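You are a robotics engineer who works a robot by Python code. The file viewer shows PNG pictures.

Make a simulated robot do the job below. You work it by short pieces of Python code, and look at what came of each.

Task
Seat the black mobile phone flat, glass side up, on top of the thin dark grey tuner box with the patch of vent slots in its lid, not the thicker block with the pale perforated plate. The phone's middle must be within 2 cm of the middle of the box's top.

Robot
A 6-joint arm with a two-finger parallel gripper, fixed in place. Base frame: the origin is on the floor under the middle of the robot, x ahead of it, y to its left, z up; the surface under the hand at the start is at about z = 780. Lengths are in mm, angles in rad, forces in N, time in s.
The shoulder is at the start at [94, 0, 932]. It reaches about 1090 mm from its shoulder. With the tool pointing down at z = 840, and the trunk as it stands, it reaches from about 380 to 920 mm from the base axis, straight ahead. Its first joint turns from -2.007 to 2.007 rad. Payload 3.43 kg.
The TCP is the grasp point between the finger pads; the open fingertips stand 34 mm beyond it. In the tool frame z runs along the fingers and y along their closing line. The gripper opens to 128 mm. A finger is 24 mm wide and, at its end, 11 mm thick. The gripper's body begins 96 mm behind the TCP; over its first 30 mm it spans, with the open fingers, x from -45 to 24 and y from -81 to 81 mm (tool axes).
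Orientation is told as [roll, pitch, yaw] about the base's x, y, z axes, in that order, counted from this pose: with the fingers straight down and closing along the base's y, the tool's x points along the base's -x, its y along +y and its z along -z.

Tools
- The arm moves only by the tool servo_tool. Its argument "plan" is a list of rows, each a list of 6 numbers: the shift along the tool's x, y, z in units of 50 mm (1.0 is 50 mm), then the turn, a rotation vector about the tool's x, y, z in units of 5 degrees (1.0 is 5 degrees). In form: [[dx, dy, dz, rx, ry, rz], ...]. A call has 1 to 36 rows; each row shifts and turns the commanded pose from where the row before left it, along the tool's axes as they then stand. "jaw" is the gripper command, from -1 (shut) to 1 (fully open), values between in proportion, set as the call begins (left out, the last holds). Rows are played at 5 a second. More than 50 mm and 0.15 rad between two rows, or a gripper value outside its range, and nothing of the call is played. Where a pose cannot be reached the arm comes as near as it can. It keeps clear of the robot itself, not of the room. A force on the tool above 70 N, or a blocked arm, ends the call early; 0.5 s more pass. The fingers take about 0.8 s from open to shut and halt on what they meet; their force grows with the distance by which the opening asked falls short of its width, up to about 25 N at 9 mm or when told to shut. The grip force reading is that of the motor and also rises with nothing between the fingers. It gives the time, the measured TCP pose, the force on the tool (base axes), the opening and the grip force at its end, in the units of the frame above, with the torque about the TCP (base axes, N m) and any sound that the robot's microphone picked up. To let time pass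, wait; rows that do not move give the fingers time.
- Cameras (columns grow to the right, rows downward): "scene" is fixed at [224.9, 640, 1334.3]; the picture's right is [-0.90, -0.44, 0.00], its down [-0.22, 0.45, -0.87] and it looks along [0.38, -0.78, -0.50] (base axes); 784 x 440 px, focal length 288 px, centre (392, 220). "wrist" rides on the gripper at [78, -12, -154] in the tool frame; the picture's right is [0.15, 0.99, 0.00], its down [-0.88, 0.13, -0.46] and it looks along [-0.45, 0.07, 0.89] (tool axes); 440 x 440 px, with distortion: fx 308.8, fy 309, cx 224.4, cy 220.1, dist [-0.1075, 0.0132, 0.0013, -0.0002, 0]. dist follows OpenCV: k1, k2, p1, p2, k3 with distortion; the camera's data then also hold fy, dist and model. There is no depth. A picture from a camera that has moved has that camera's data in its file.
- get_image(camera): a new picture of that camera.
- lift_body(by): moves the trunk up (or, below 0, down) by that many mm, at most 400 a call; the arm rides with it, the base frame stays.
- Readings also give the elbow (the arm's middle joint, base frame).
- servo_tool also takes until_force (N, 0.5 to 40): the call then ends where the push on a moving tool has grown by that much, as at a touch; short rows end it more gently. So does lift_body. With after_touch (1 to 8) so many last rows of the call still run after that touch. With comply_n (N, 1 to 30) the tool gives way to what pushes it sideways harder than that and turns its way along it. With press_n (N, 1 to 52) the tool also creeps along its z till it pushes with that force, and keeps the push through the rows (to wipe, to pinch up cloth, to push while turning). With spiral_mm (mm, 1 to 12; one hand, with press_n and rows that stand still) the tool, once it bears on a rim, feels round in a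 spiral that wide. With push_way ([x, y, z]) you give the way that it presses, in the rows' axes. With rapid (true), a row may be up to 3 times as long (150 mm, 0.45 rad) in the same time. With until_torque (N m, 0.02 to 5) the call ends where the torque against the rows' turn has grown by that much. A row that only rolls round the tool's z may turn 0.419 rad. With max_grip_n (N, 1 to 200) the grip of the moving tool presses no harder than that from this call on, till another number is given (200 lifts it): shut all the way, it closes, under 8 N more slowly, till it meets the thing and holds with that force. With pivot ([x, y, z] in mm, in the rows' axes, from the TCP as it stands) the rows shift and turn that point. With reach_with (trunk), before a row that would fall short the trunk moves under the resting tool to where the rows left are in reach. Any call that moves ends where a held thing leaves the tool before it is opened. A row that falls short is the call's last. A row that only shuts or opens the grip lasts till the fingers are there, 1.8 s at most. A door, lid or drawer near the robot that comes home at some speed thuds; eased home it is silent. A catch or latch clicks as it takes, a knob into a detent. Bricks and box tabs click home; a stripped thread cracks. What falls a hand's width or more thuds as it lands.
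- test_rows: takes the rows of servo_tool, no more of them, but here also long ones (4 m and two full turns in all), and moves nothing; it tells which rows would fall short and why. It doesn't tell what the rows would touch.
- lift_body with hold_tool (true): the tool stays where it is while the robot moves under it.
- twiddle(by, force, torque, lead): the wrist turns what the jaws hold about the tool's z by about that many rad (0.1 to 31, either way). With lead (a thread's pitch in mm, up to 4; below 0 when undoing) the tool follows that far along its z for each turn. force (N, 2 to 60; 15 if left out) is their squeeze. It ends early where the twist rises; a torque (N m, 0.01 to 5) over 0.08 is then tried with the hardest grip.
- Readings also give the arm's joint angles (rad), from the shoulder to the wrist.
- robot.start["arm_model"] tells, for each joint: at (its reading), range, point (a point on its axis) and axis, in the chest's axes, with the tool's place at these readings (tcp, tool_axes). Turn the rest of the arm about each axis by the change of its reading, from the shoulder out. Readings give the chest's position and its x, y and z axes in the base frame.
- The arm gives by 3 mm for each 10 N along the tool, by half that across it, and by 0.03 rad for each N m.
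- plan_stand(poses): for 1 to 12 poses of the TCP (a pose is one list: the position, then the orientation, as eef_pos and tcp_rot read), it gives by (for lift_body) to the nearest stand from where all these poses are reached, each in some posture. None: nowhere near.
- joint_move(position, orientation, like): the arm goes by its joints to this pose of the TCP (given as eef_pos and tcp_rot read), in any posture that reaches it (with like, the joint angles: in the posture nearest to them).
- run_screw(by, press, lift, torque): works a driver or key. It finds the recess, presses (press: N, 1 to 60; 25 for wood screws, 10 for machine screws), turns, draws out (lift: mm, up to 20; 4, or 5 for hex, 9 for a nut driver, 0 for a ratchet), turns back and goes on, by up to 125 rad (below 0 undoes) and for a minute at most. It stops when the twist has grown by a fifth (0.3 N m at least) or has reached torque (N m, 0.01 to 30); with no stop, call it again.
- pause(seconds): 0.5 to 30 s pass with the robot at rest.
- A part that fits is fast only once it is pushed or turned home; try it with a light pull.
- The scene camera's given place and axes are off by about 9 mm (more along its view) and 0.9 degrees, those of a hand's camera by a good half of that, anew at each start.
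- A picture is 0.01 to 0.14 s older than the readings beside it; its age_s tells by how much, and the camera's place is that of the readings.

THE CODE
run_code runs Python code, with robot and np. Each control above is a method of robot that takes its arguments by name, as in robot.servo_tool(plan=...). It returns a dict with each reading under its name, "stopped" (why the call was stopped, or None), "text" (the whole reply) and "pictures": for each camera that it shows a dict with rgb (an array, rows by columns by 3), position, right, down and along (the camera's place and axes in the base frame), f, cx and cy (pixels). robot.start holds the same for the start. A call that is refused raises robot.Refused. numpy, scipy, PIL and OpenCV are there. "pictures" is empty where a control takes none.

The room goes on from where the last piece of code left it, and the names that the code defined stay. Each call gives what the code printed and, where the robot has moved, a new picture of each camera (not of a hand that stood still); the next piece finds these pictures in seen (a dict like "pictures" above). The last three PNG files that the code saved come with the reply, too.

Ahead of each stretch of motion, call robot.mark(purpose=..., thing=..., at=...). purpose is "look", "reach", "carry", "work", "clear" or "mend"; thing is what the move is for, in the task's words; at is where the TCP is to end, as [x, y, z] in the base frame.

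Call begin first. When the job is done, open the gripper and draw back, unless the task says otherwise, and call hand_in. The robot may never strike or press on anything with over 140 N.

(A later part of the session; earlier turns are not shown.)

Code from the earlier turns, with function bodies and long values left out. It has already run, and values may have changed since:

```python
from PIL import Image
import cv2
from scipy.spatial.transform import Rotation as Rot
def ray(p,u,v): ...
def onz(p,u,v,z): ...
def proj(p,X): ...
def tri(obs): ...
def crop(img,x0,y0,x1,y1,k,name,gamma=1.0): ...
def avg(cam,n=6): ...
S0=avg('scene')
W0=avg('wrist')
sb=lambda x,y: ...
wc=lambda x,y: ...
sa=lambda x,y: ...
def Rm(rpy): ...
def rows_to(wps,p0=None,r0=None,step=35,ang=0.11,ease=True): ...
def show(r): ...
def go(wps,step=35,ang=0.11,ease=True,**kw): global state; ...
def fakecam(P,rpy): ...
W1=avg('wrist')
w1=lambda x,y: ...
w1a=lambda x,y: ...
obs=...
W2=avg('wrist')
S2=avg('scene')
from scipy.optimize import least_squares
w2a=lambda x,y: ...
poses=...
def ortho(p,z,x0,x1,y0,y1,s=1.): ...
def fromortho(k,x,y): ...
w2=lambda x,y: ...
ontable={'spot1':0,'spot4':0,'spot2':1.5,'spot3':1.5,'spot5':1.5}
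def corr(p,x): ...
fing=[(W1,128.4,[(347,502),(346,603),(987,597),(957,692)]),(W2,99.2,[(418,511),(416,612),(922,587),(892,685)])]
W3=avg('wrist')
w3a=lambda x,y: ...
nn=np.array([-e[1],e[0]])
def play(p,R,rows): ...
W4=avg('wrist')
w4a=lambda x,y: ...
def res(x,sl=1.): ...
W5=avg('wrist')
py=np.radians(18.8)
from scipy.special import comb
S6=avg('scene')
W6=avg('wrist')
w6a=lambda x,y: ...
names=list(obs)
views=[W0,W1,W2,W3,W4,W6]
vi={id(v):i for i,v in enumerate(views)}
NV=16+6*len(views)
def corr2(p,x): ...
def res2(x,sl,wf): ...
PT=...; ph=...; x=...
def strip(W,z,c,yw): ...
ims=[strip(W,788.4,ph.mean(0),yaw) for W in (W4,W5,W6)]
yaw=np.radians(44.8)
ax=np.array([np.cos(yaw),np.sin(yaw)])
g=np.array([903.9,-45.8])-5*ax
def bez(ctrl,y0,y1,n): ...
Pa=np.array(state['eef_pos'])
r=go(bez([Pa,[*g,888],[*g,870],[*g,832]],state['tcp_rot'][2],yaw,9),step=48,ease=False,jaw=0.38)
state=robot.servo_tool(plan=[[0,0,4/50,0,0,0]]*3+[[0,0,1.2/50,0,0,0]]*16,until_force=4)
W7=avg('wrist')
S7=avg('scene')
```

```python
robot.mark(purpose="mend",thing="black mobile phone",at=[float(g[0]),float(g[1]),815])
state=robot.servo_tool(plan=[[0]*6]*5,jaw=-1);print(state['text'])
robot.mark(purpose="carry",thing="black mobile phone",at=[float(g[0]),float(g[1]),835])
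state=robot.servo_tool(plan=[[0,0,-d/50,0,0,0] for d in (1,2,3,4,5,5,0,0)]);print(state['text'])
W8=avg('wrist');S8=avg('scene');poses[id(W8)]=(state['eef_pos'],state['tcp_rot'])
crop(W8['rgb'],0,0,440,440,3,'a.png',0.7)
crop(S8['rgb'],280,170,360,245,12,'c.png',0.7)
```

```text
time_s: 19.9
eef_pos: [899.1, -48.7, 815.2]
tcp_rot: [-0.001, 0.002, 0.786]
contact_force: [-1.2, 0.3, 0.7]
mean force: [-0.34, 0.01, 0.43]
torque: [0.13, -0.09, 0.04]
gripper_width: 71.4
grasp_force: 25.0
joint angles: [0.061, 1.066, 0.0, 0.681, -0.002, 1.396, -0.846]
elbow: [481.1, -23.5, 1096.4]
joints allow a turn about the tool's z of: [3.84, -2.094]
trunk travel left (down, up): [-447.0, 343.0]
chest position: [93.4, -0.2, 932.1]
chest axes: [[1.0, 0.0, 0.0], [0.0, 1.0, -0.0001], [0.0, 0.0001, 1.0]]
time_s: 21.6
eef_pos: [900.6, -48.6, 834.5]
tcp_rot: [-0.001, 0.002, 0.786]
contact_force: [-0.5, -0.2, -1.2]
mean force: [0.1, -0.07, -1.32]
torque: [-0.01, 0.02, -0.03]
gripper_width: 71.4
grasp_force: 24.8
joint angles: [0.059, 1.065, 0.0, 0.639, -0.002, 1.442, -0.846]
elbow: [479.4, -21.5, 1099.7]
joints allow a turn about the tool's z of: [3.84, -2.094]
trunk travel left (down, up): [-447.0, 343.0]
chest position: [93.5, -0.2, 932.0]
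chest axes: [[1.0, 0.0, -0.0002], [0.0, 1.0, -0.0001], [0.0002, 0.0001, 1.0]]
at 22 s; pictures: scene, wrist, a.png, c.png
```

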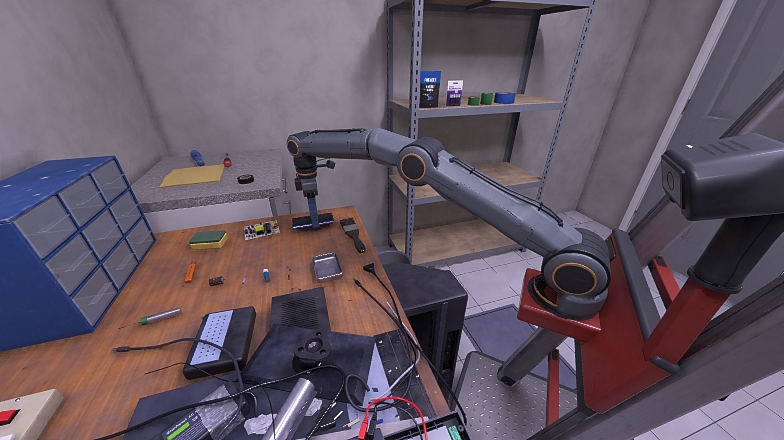

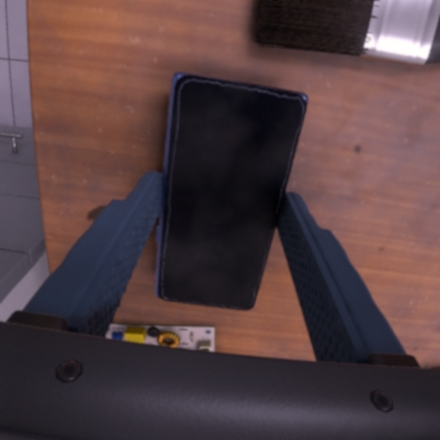

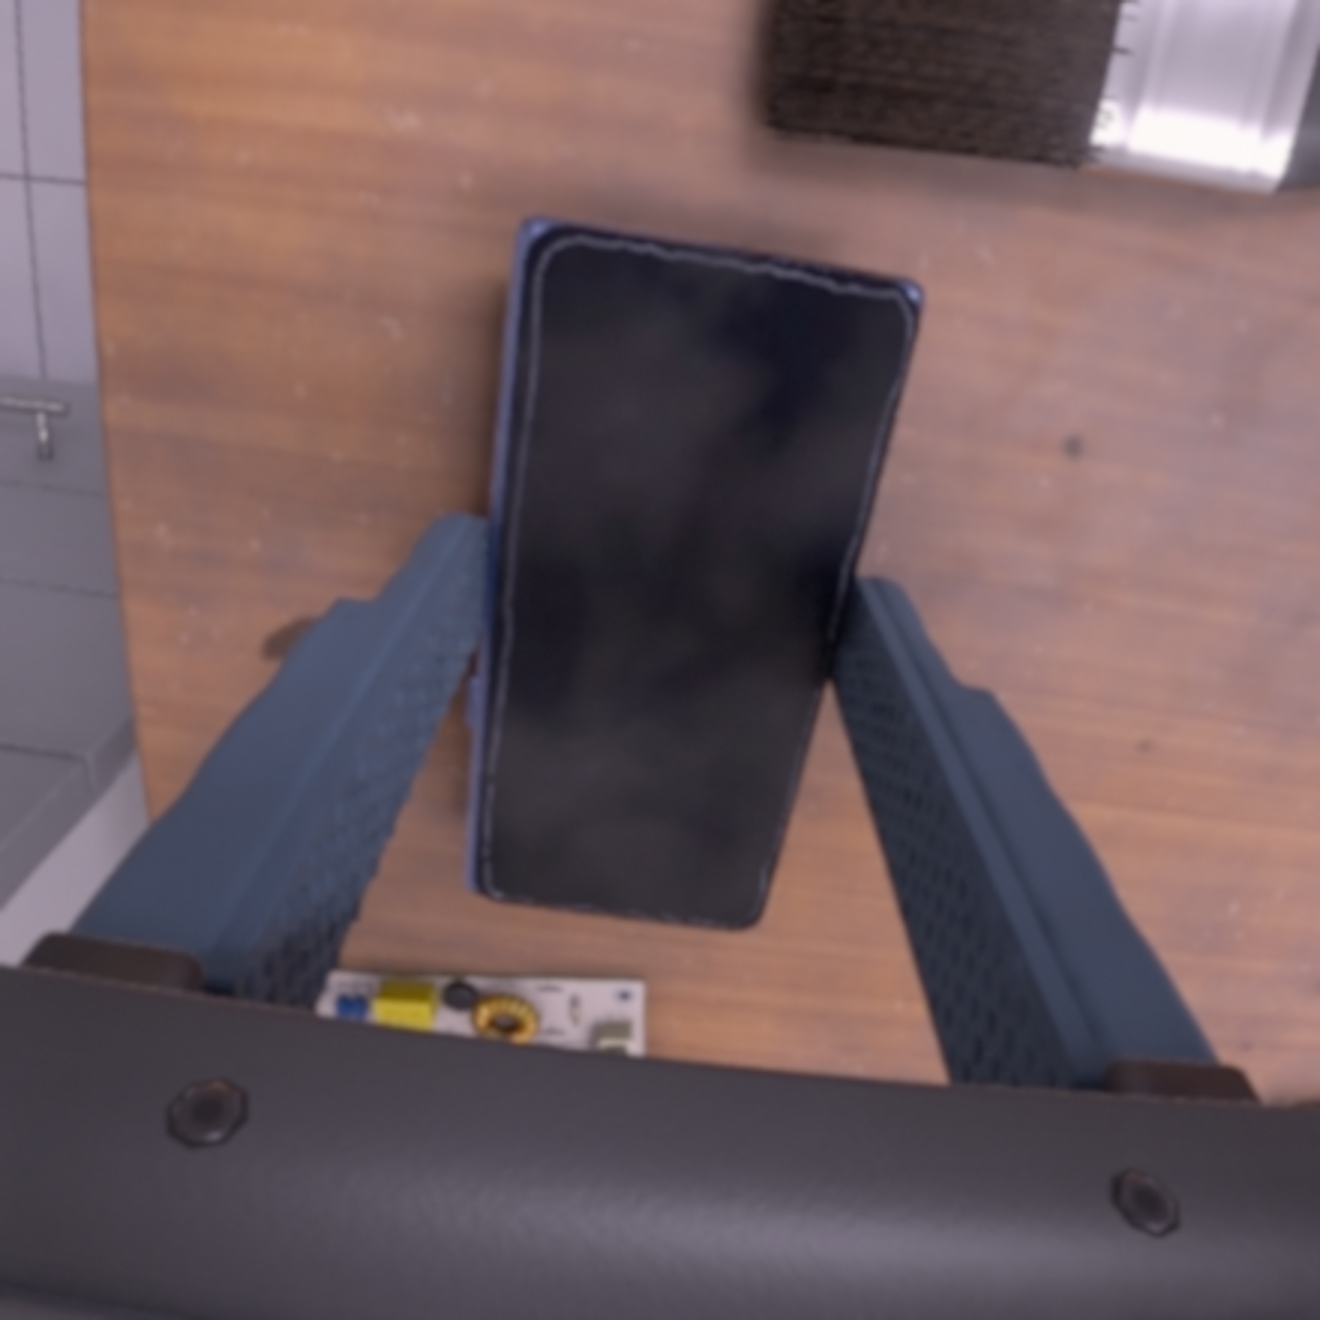

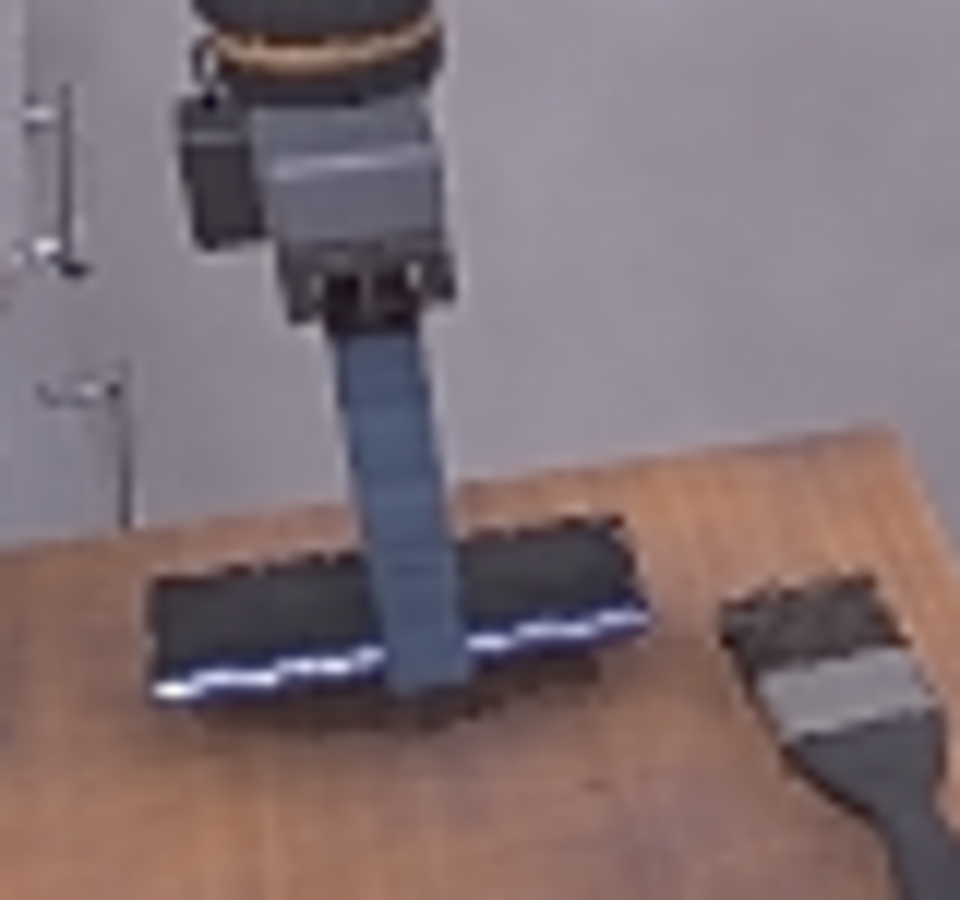

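```python
bc=(PT['boxB']+PT['boxD'])/2
print({k:PT[k] for k in('boxA','boxB','boxD','footcorner','footc2','foottop')})
P8=np.array(state['eef_pos'])
pn=np.array([onz(corr(W8,x),q[0]/3-.5,q[1]/3-.5,P8[2]-26.4) for q in [(469,893),(520,217),(926,283),(760,932)]])
off=Rm(state['tcp_rot']).T@(pn.mean(0)-P8);print('phone in tool',off)
tgt=bc[:2]-10.5*nn+off[0]*np.array([np.cos(py),np.sin(py)]);print(bc,tgt)
Pb=np.r_[tgt,860]
robot.mark(purpose="carry",thing="black mobile phone",at=[float(tgt[0]),float(tgt[1]),834])
r=go(bez([P8,P8+[0,0,40],P8+[-40,50,50],Pb+[45,-60,20],Pb+[3,-8,20],Pb],state['tcp_rot'][2],py,24),step=48,ease=False)
W9=avg('wrist');S9=avg('scene');poses[id(W9)]=(state['eef_pos'],state['tcp_rot'])
crop(W9['rgb'],0,0,440,440,3,'a.png',0.6)
crop(S9['rgb'],235,255,385,385,8,'b.png',0.6)
print(((proj(corr(W9,x),[PT[k] for k in('boxA','boxB','boxD','footcorner','spot1','spot2')])+.5)*3).round())
```

```text
{'boxA': array([650.07, 213.49, 800.92]), 'boxB': array([739.76, 303.26, 801.45]), 'boxD': array([545.21, 316.8 , 800.28]), 'footcorner': array([669.05, 364.23, 804.85]), 'footc2': array([446.68, 287.84, 805.62]), 'foottop': array([652.  , 367.18, 814.73])}
phone in tool [-5.5  -1.14 26.39]
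[642.49 310.03 800.87] [640.67 298.32]
time_s: 26.8
eef_pos: [640.6, 299.1, 860.0]
tcp_rot: [0.004, -0.003, 0.323]
contact_force: [1.2, 0.0, -1.5]
torque: [0.0, 0.02, -0.01]
gripper_width: 71.4
grasp_force: 25.2
joint angles: [-0.497, 0.494, 0.0, 1.59, 0.003, 1.052, 0.171]
elbow: [299.0, 110.8, 1282.1]
joints allow a turn about the tool's z of: [2.793, -3.142]
trunk travel left (down, up): [-447.0, 343.0]
chest position: [93.4, -0.2, 932.0]
chest axes: [[1.0, 0.0, -0.0001], [0.0, 1.0, -0.0001], [0.0001, 0.0001, 1.0]]
[[308. 425.]
 [522. 868.]
 [978. 200.]
 [853. 770.]
 [431.  51.]
 [339. 659.]]
at 27 s; pictures: scene, wrist, a.png, b.png
```

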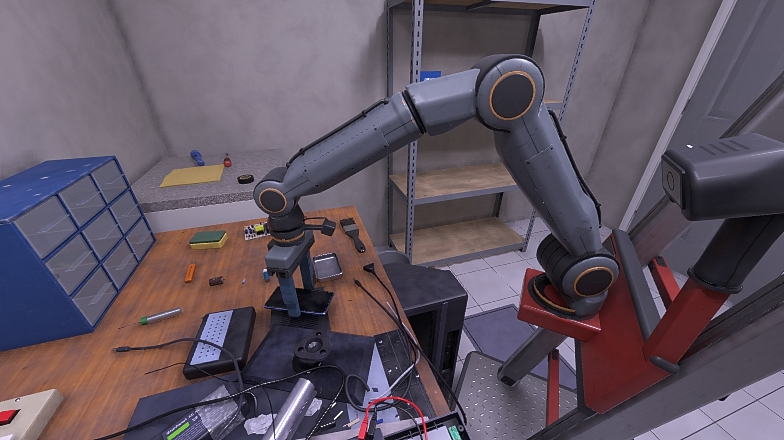

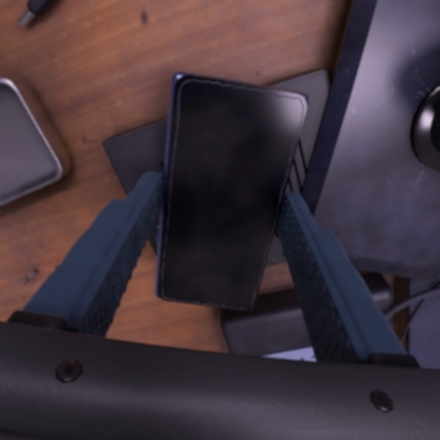

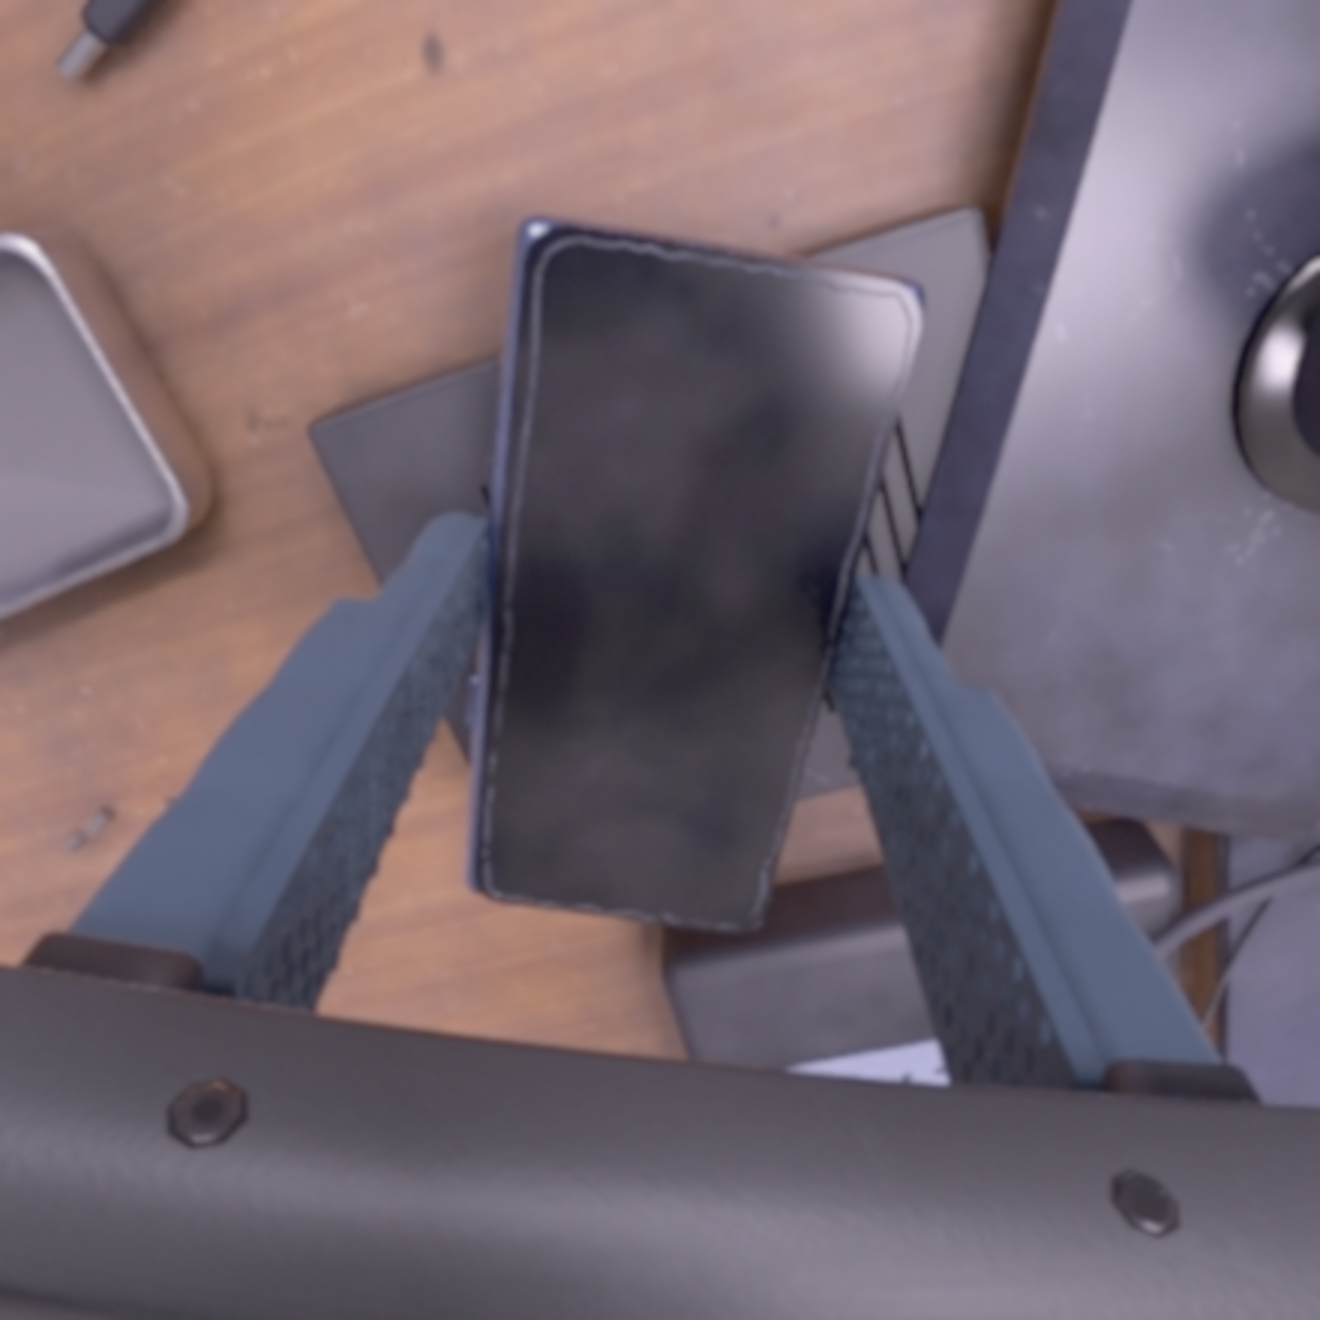

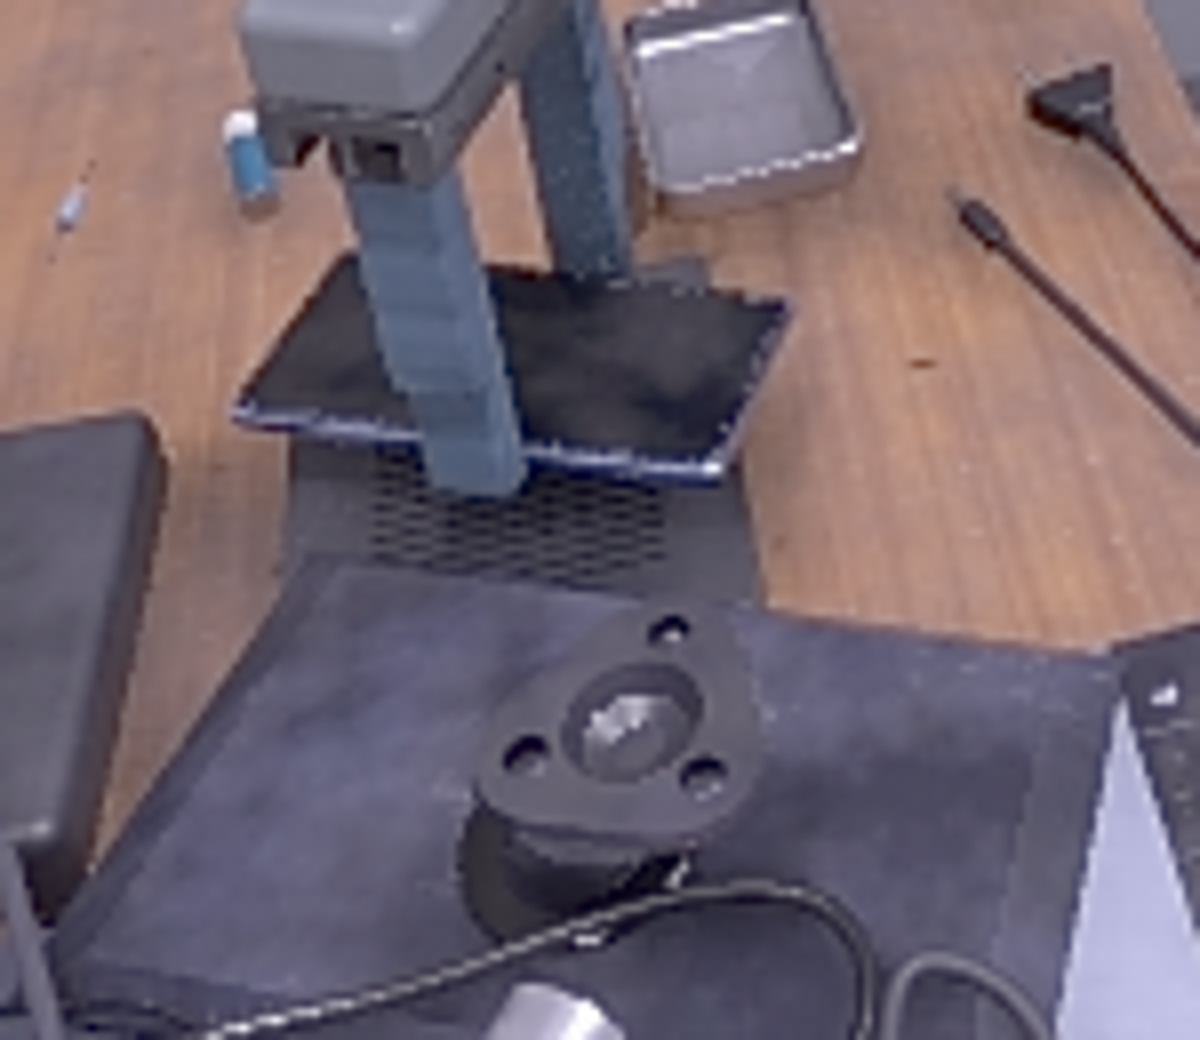

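```python
P9=np.array(state['eef_pos']);R9=Rm(state['tcp_rot']);q9=corr(W9,x)
ed=np.array([R9.T@(onz(q9,a/3-.5,b/3-.5,804)-P9) for a,b in [(1058,0),(988,270),(905,575)]]);print(ed)
print('finger outer',R9.T@(onz(q9,908/3-.5,590/3-.5,P9[2]-31)-P9))
print('block',[R9.T@(onz(q9,a/3-.5,b/3-.5,781)-P9) for a,b in [(780,885),(880,862)]])
if ed[-1,1]>50.5:
    state=robot.servo_tool(plan=[[0,0,d/50,0,0,0] for d in [5,5,5,4,3]+[1.2]*9],until_force=3.5);print(state['text'])
    W10=avg('wrist');S10=avg('scene')
    crop(W10['rgb'],0,0,440,440,3,'a.png',0.6)
    crop(S10['rgb'],235,255,385,385,8,'b.png',0.6)
```

```text
[[121.96  51.26  55.84]
 [ 72.49  51.28  55.99]
 [  5.69  51.64  56.19]]
finger outer [11.46 44.97 31.15]
block [array([-106.86,   49.  ,   79.52]), array([-93.56,  77.05,  79.59])]
time_s: 29.0
eef_pos: [641.3, 296.9, 836.0]
tcp_rot: [0.004, -0.003, 0.323]
contact_force: [0.1, 0.2, -1.1]
torque: [0.01, -0.03, 0.0]
gripper_width: 71.4
grasp_force: 24.8
joint angles: [-0.496, 0.522, 0.0, 1.609, 0.003, 1.007, 0.169]
elbow: [311.2, 120.4, 1275.2]
joints allow a turn about the tool's z of: [2.793, -3.142]
trunk travel left (down, up): [-447.0, 343.0]
chest position: [93.4, -0.1, 932.0]
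chest axes: [[1.0, 0.0, -0.0001], [0.0, 1.0, -0.0002], [0.0001, 0.0002, 1.0]]
stopped in row 8: the force on the tool changed by as much as was asked; the commanded pose now lies on the row's line, as far along as the tool got
at 29 s; pictures: scene, wrist, a.png, b.png
```

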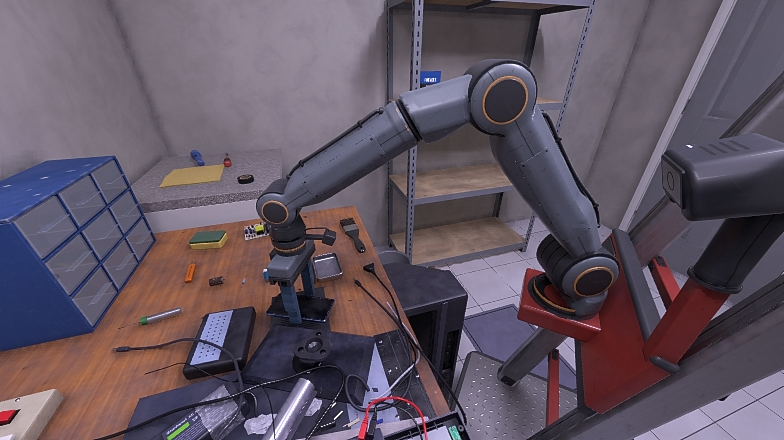

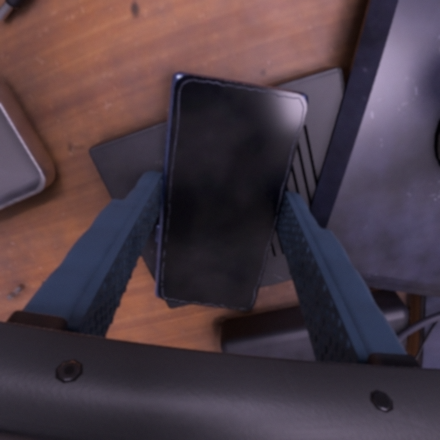

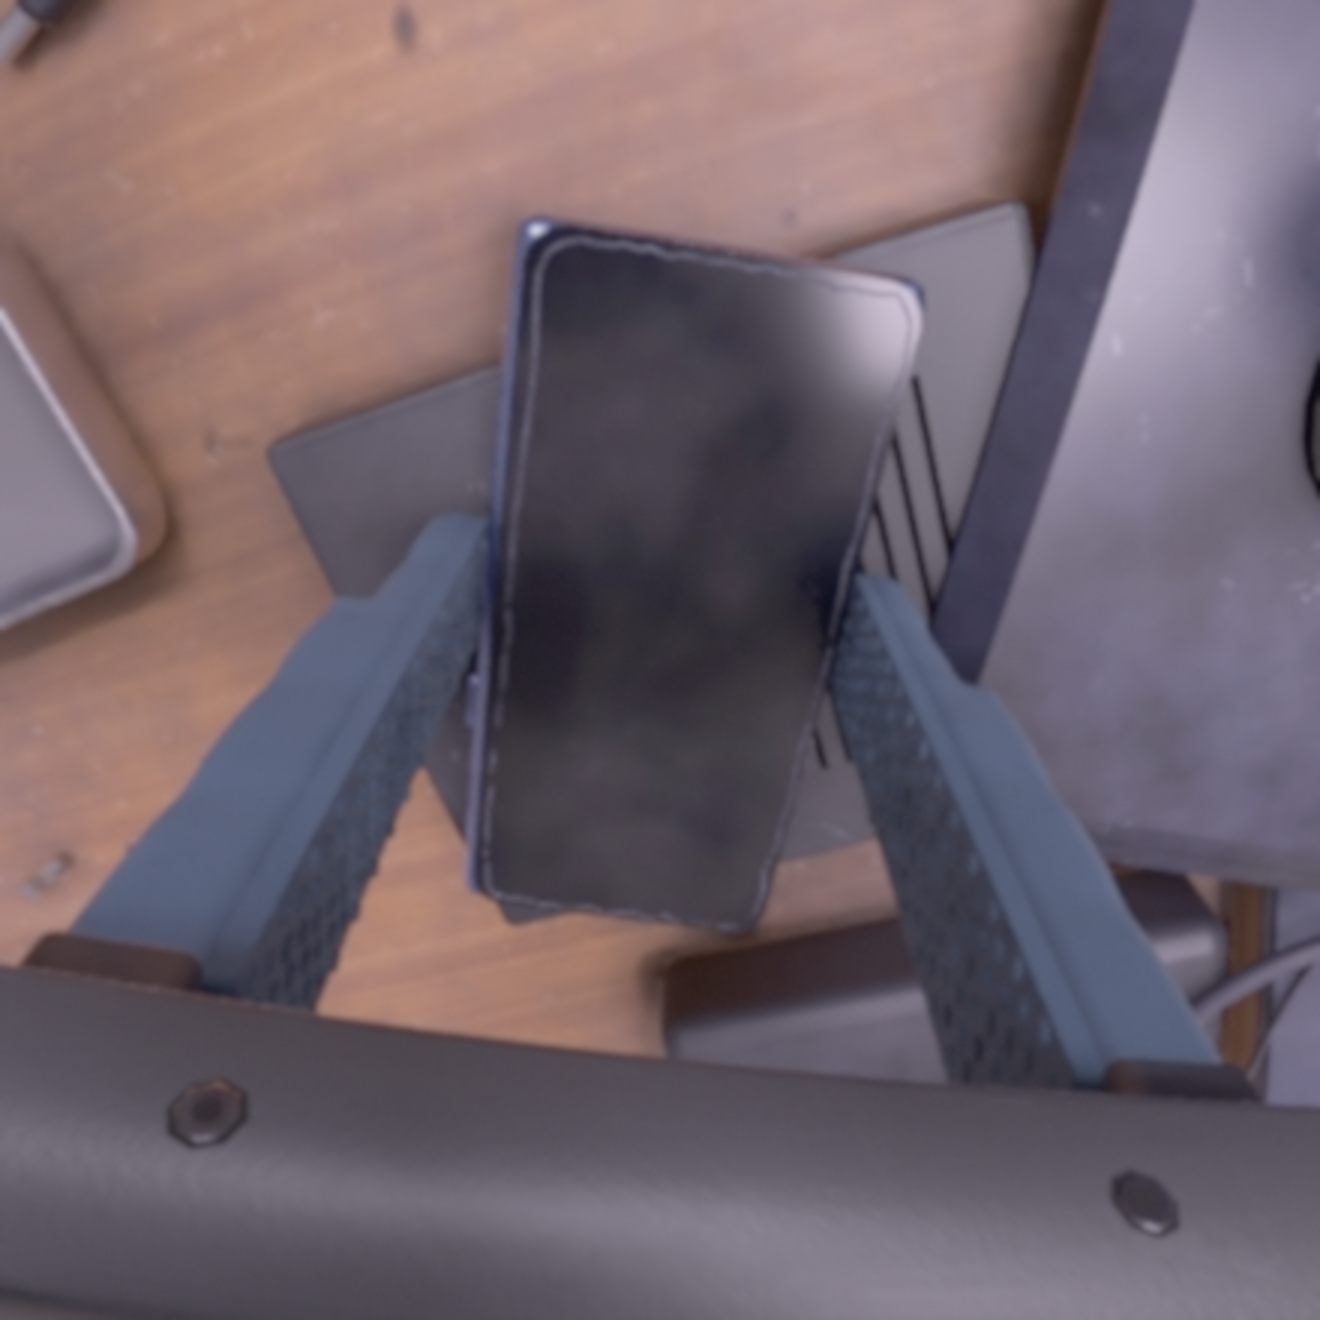

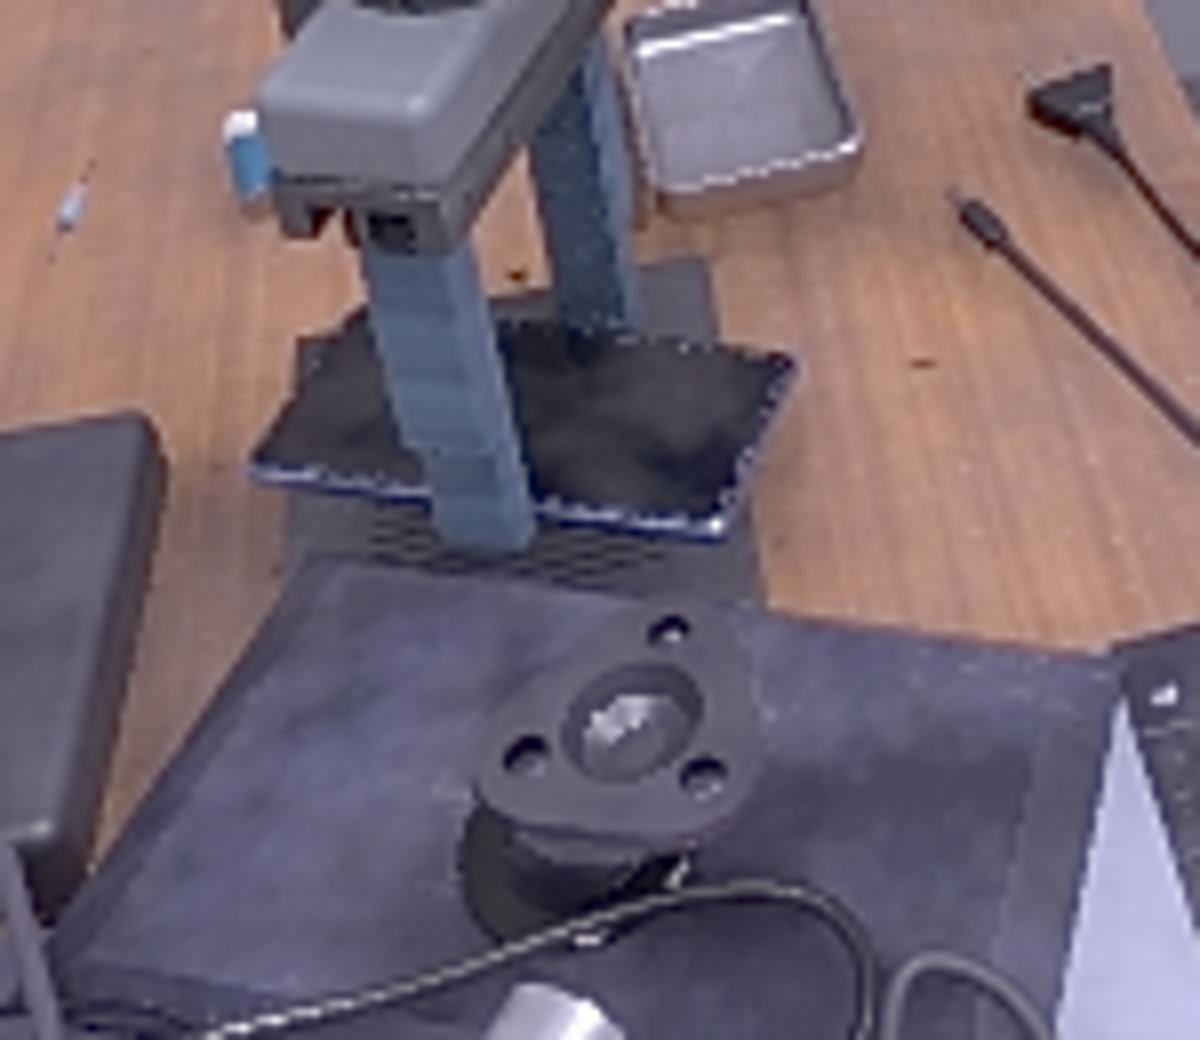

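```python
q=corr(W10,x)
pm=np.mean([onz(q,a/3-.5,b/3-.5,809.4) for a,b in [(469,893),(520,217),(926,283),(760,932)]],0)
bm=np.mean([onz(q,a/3-.5,b/3-.5,801.5) for a,b in [(512,926),(1024,198)]],0)
dist=np.linalg.norm((pm-bm)[:2]);print(pm,bm,dist)
if dist<15:
    P=np.array(state['eef_pos'])
    robot.mark(purpose="clear",thing="black mobile phone",at=[float(P[0]-25),float(P[1]-10),970])
    state=robot.servo_tool(plan=[[0]*6]*3+[[0,0,-d/50,0,0,0] for d in (4,9,14)],jaw=0.22);print(state['text'])
    r=go([([P[0]-25,P[1]-10,970],[0,0,py])],step=30,jaw=1)
    W11=avg('wrist');S11=avg('scene')
    crop(W11['rgb'],120,110,340,310,6,'a.png',0.6)
    crop(S11['rgb'],235,255,385,385,8,'b.png',0.6)
    Image.fromarray(np.vstack([S0['rgb'][195:440,100:480],S11['rgb'][195:440,100:480]]).astype(np.uint8)).resize((1140,1470),Image.BICUBIC).save('c.png')
```

```text
[649.13 300.01 809.4 ] [644.51 311.78 801.5 ] 12.650326332537434
time_s: 30.9
eef_pos: [641.2, 298.4, 864.2]
tcp_rot: [0.004, -0.005, 0.323]
contact_force: [0.4, -0.2, 0.6]
torque: [0.03, -0.03, 0.02]
gripper_width: 78.8
grasp_force: 0.1
joint angles: [-0.497, 0.49, 0.0, 1.585, 0.003, 1.061, 0.173]
elbow: [297.6, 111.9, 1283.1]
joints allow a turn about the tool's z of: [2.793, -3.142]
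trunk travel left (down, up): [-447.0, 343.0]
chest position: [93.3, -0.2, 932.1]
chest axes: [[1.0, 0.0, 0.0], [0.0, 1.0, -0.0001], [0.0, 0.0001, 1.0]]
time_s: 32.6
eef_pos: [616.3, 283.0, 971.8]
tcp_rot: [0.003, 0.003, 0.33]
contact_force: [-0.4, 0.1, -0.3]
torque: [0.0, 0.01, -0.01]
gripper_width: 128.5
grasp_force: 0.1
joint angles: [-0.496, 0.353, 0.0, 1.529, 0.002, 1.262, 0.164]
elbow: [257.3, 87.3, 1311.7]
joints allow a turn about the tool's z of: [2.793, -3.142]
trunk travel left (down, up): [-447.0, 343.0]
chest position: [93.4, -0.2, 932.0]
chest axes: [[1.0, 0.0, 0.0], [0.0, 1.0, -0.0001], [0.0, 0.0001, 1.0]]
at 33 s; pictures: scene, wrist, a.png, b.png, c.png
```

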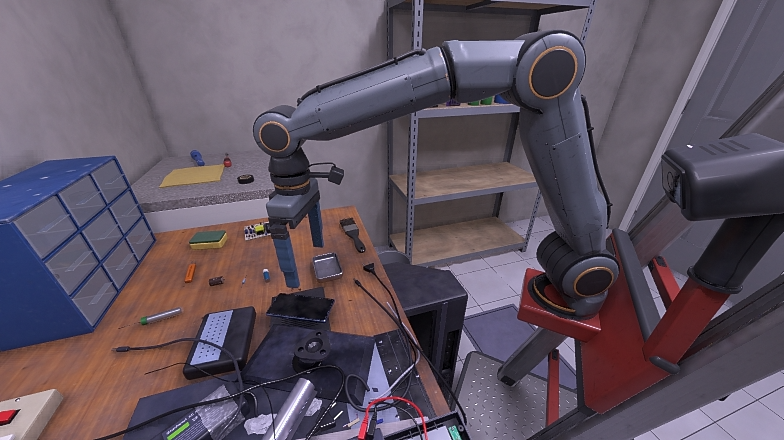

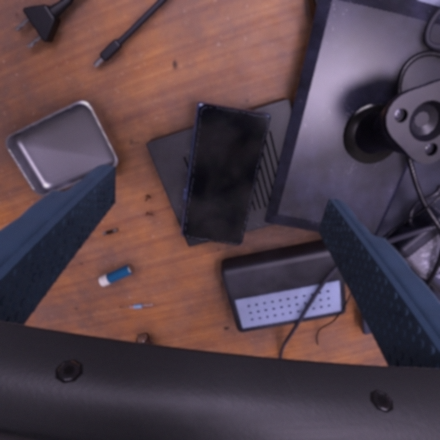

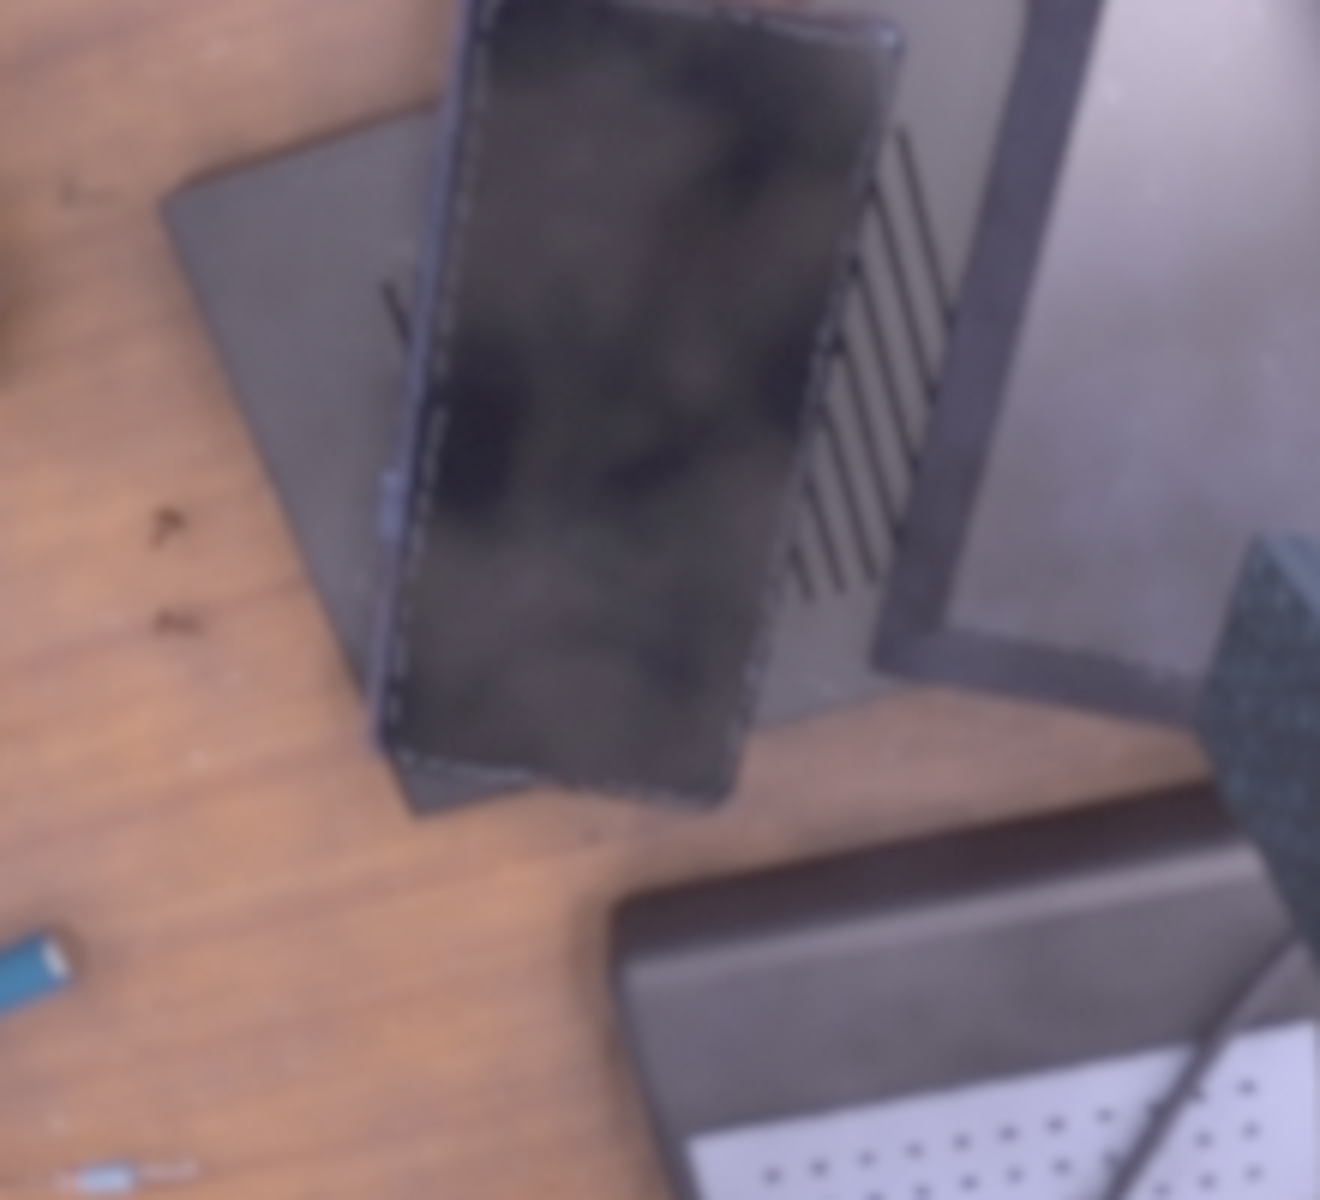

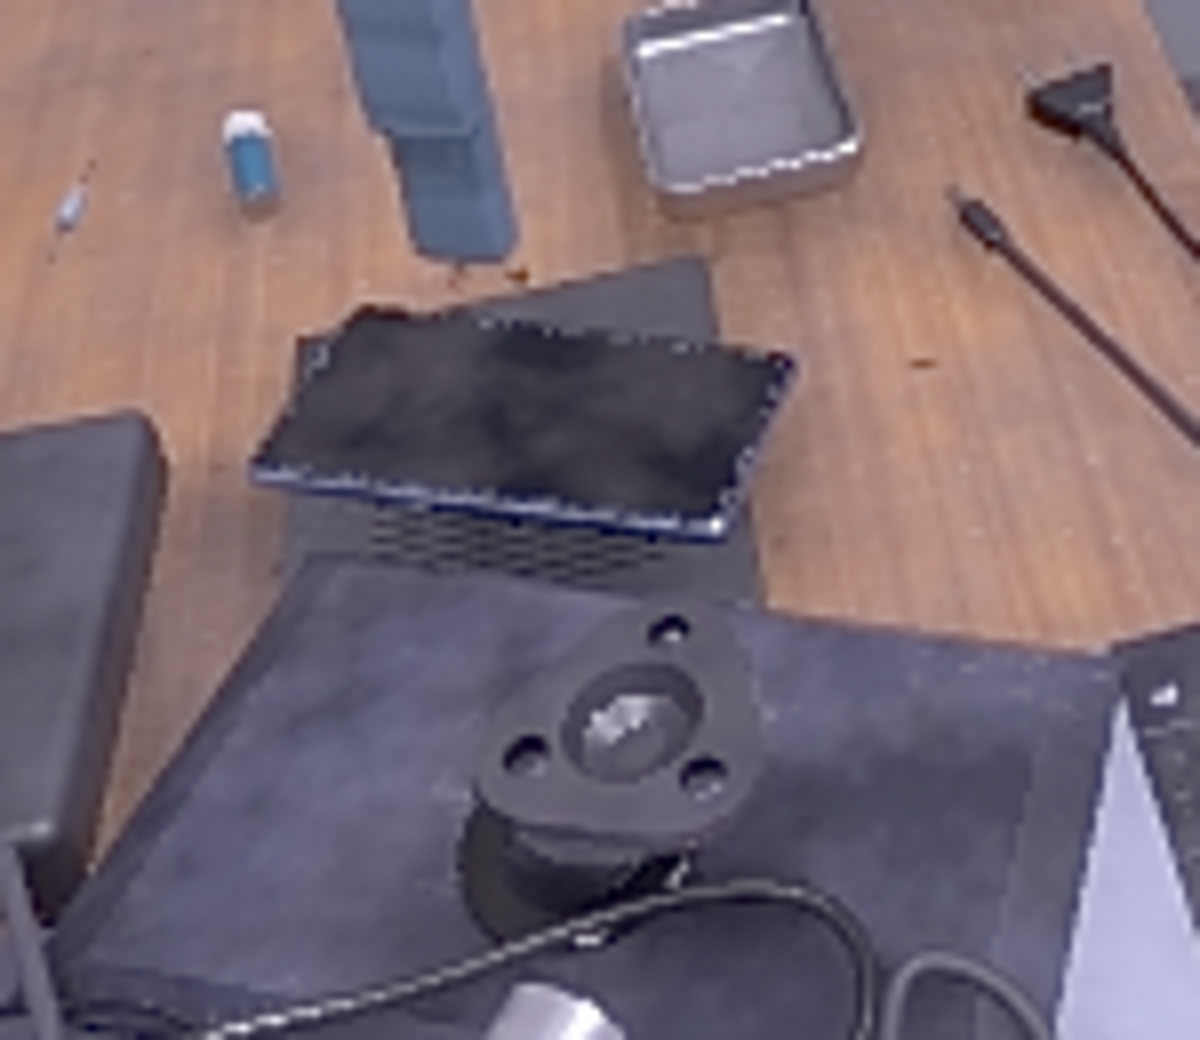

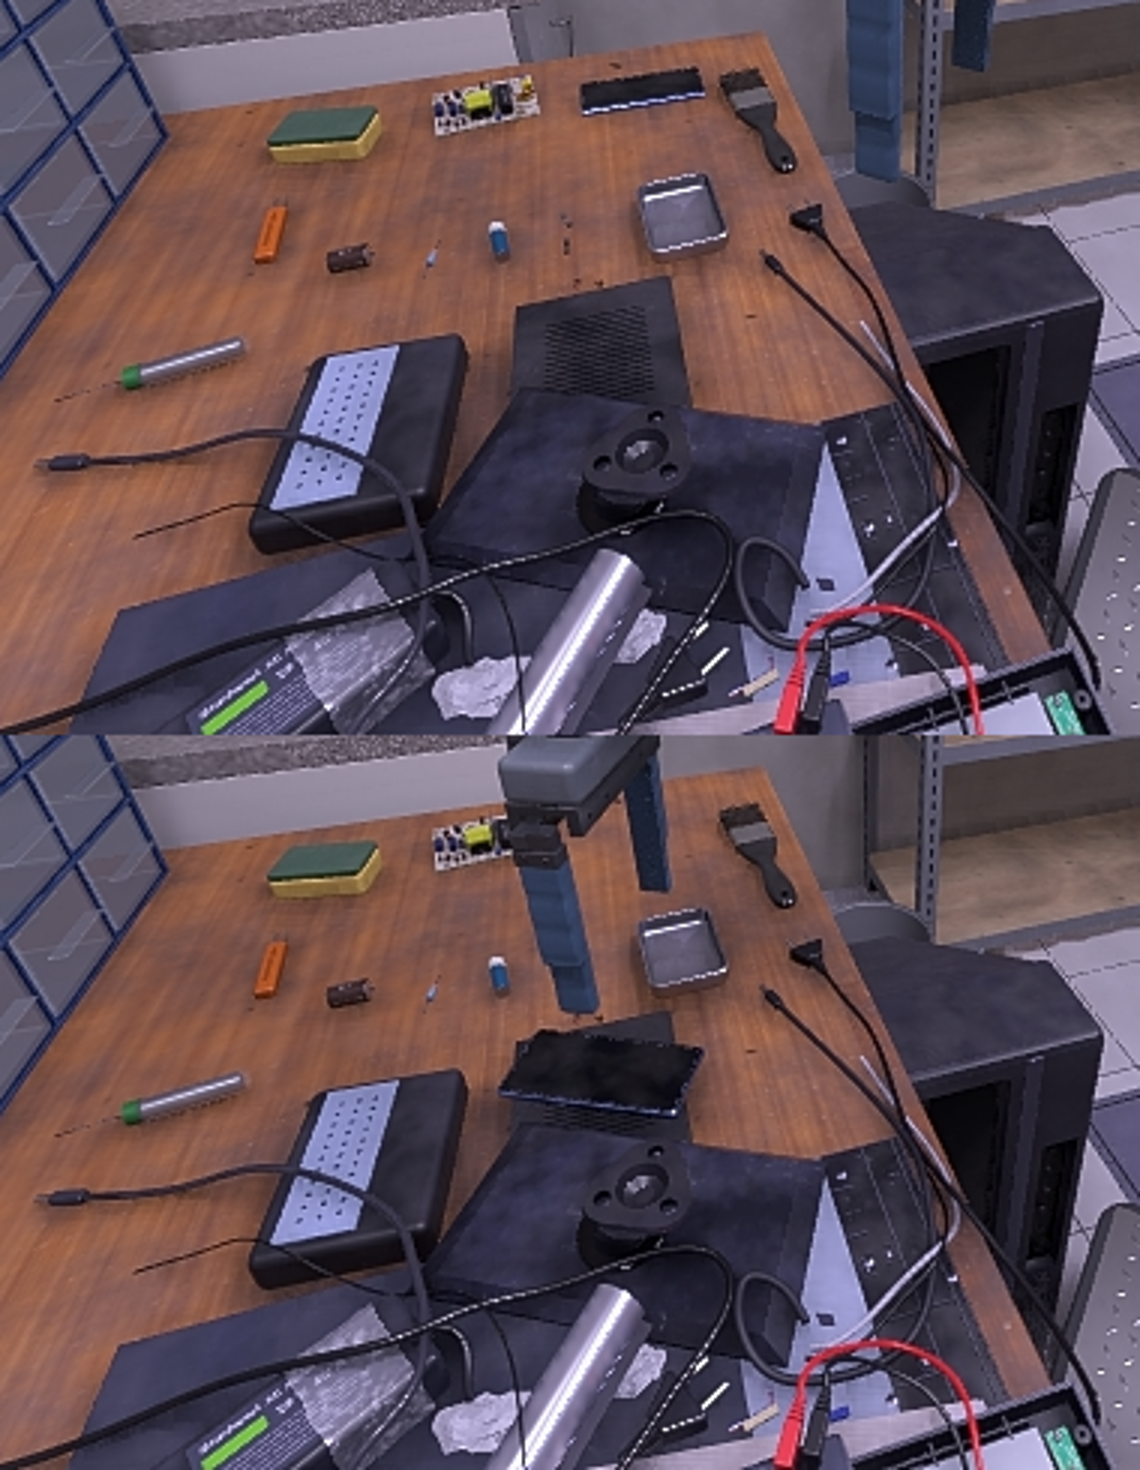

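Request:
hand_in()

```text
Handed in.
```

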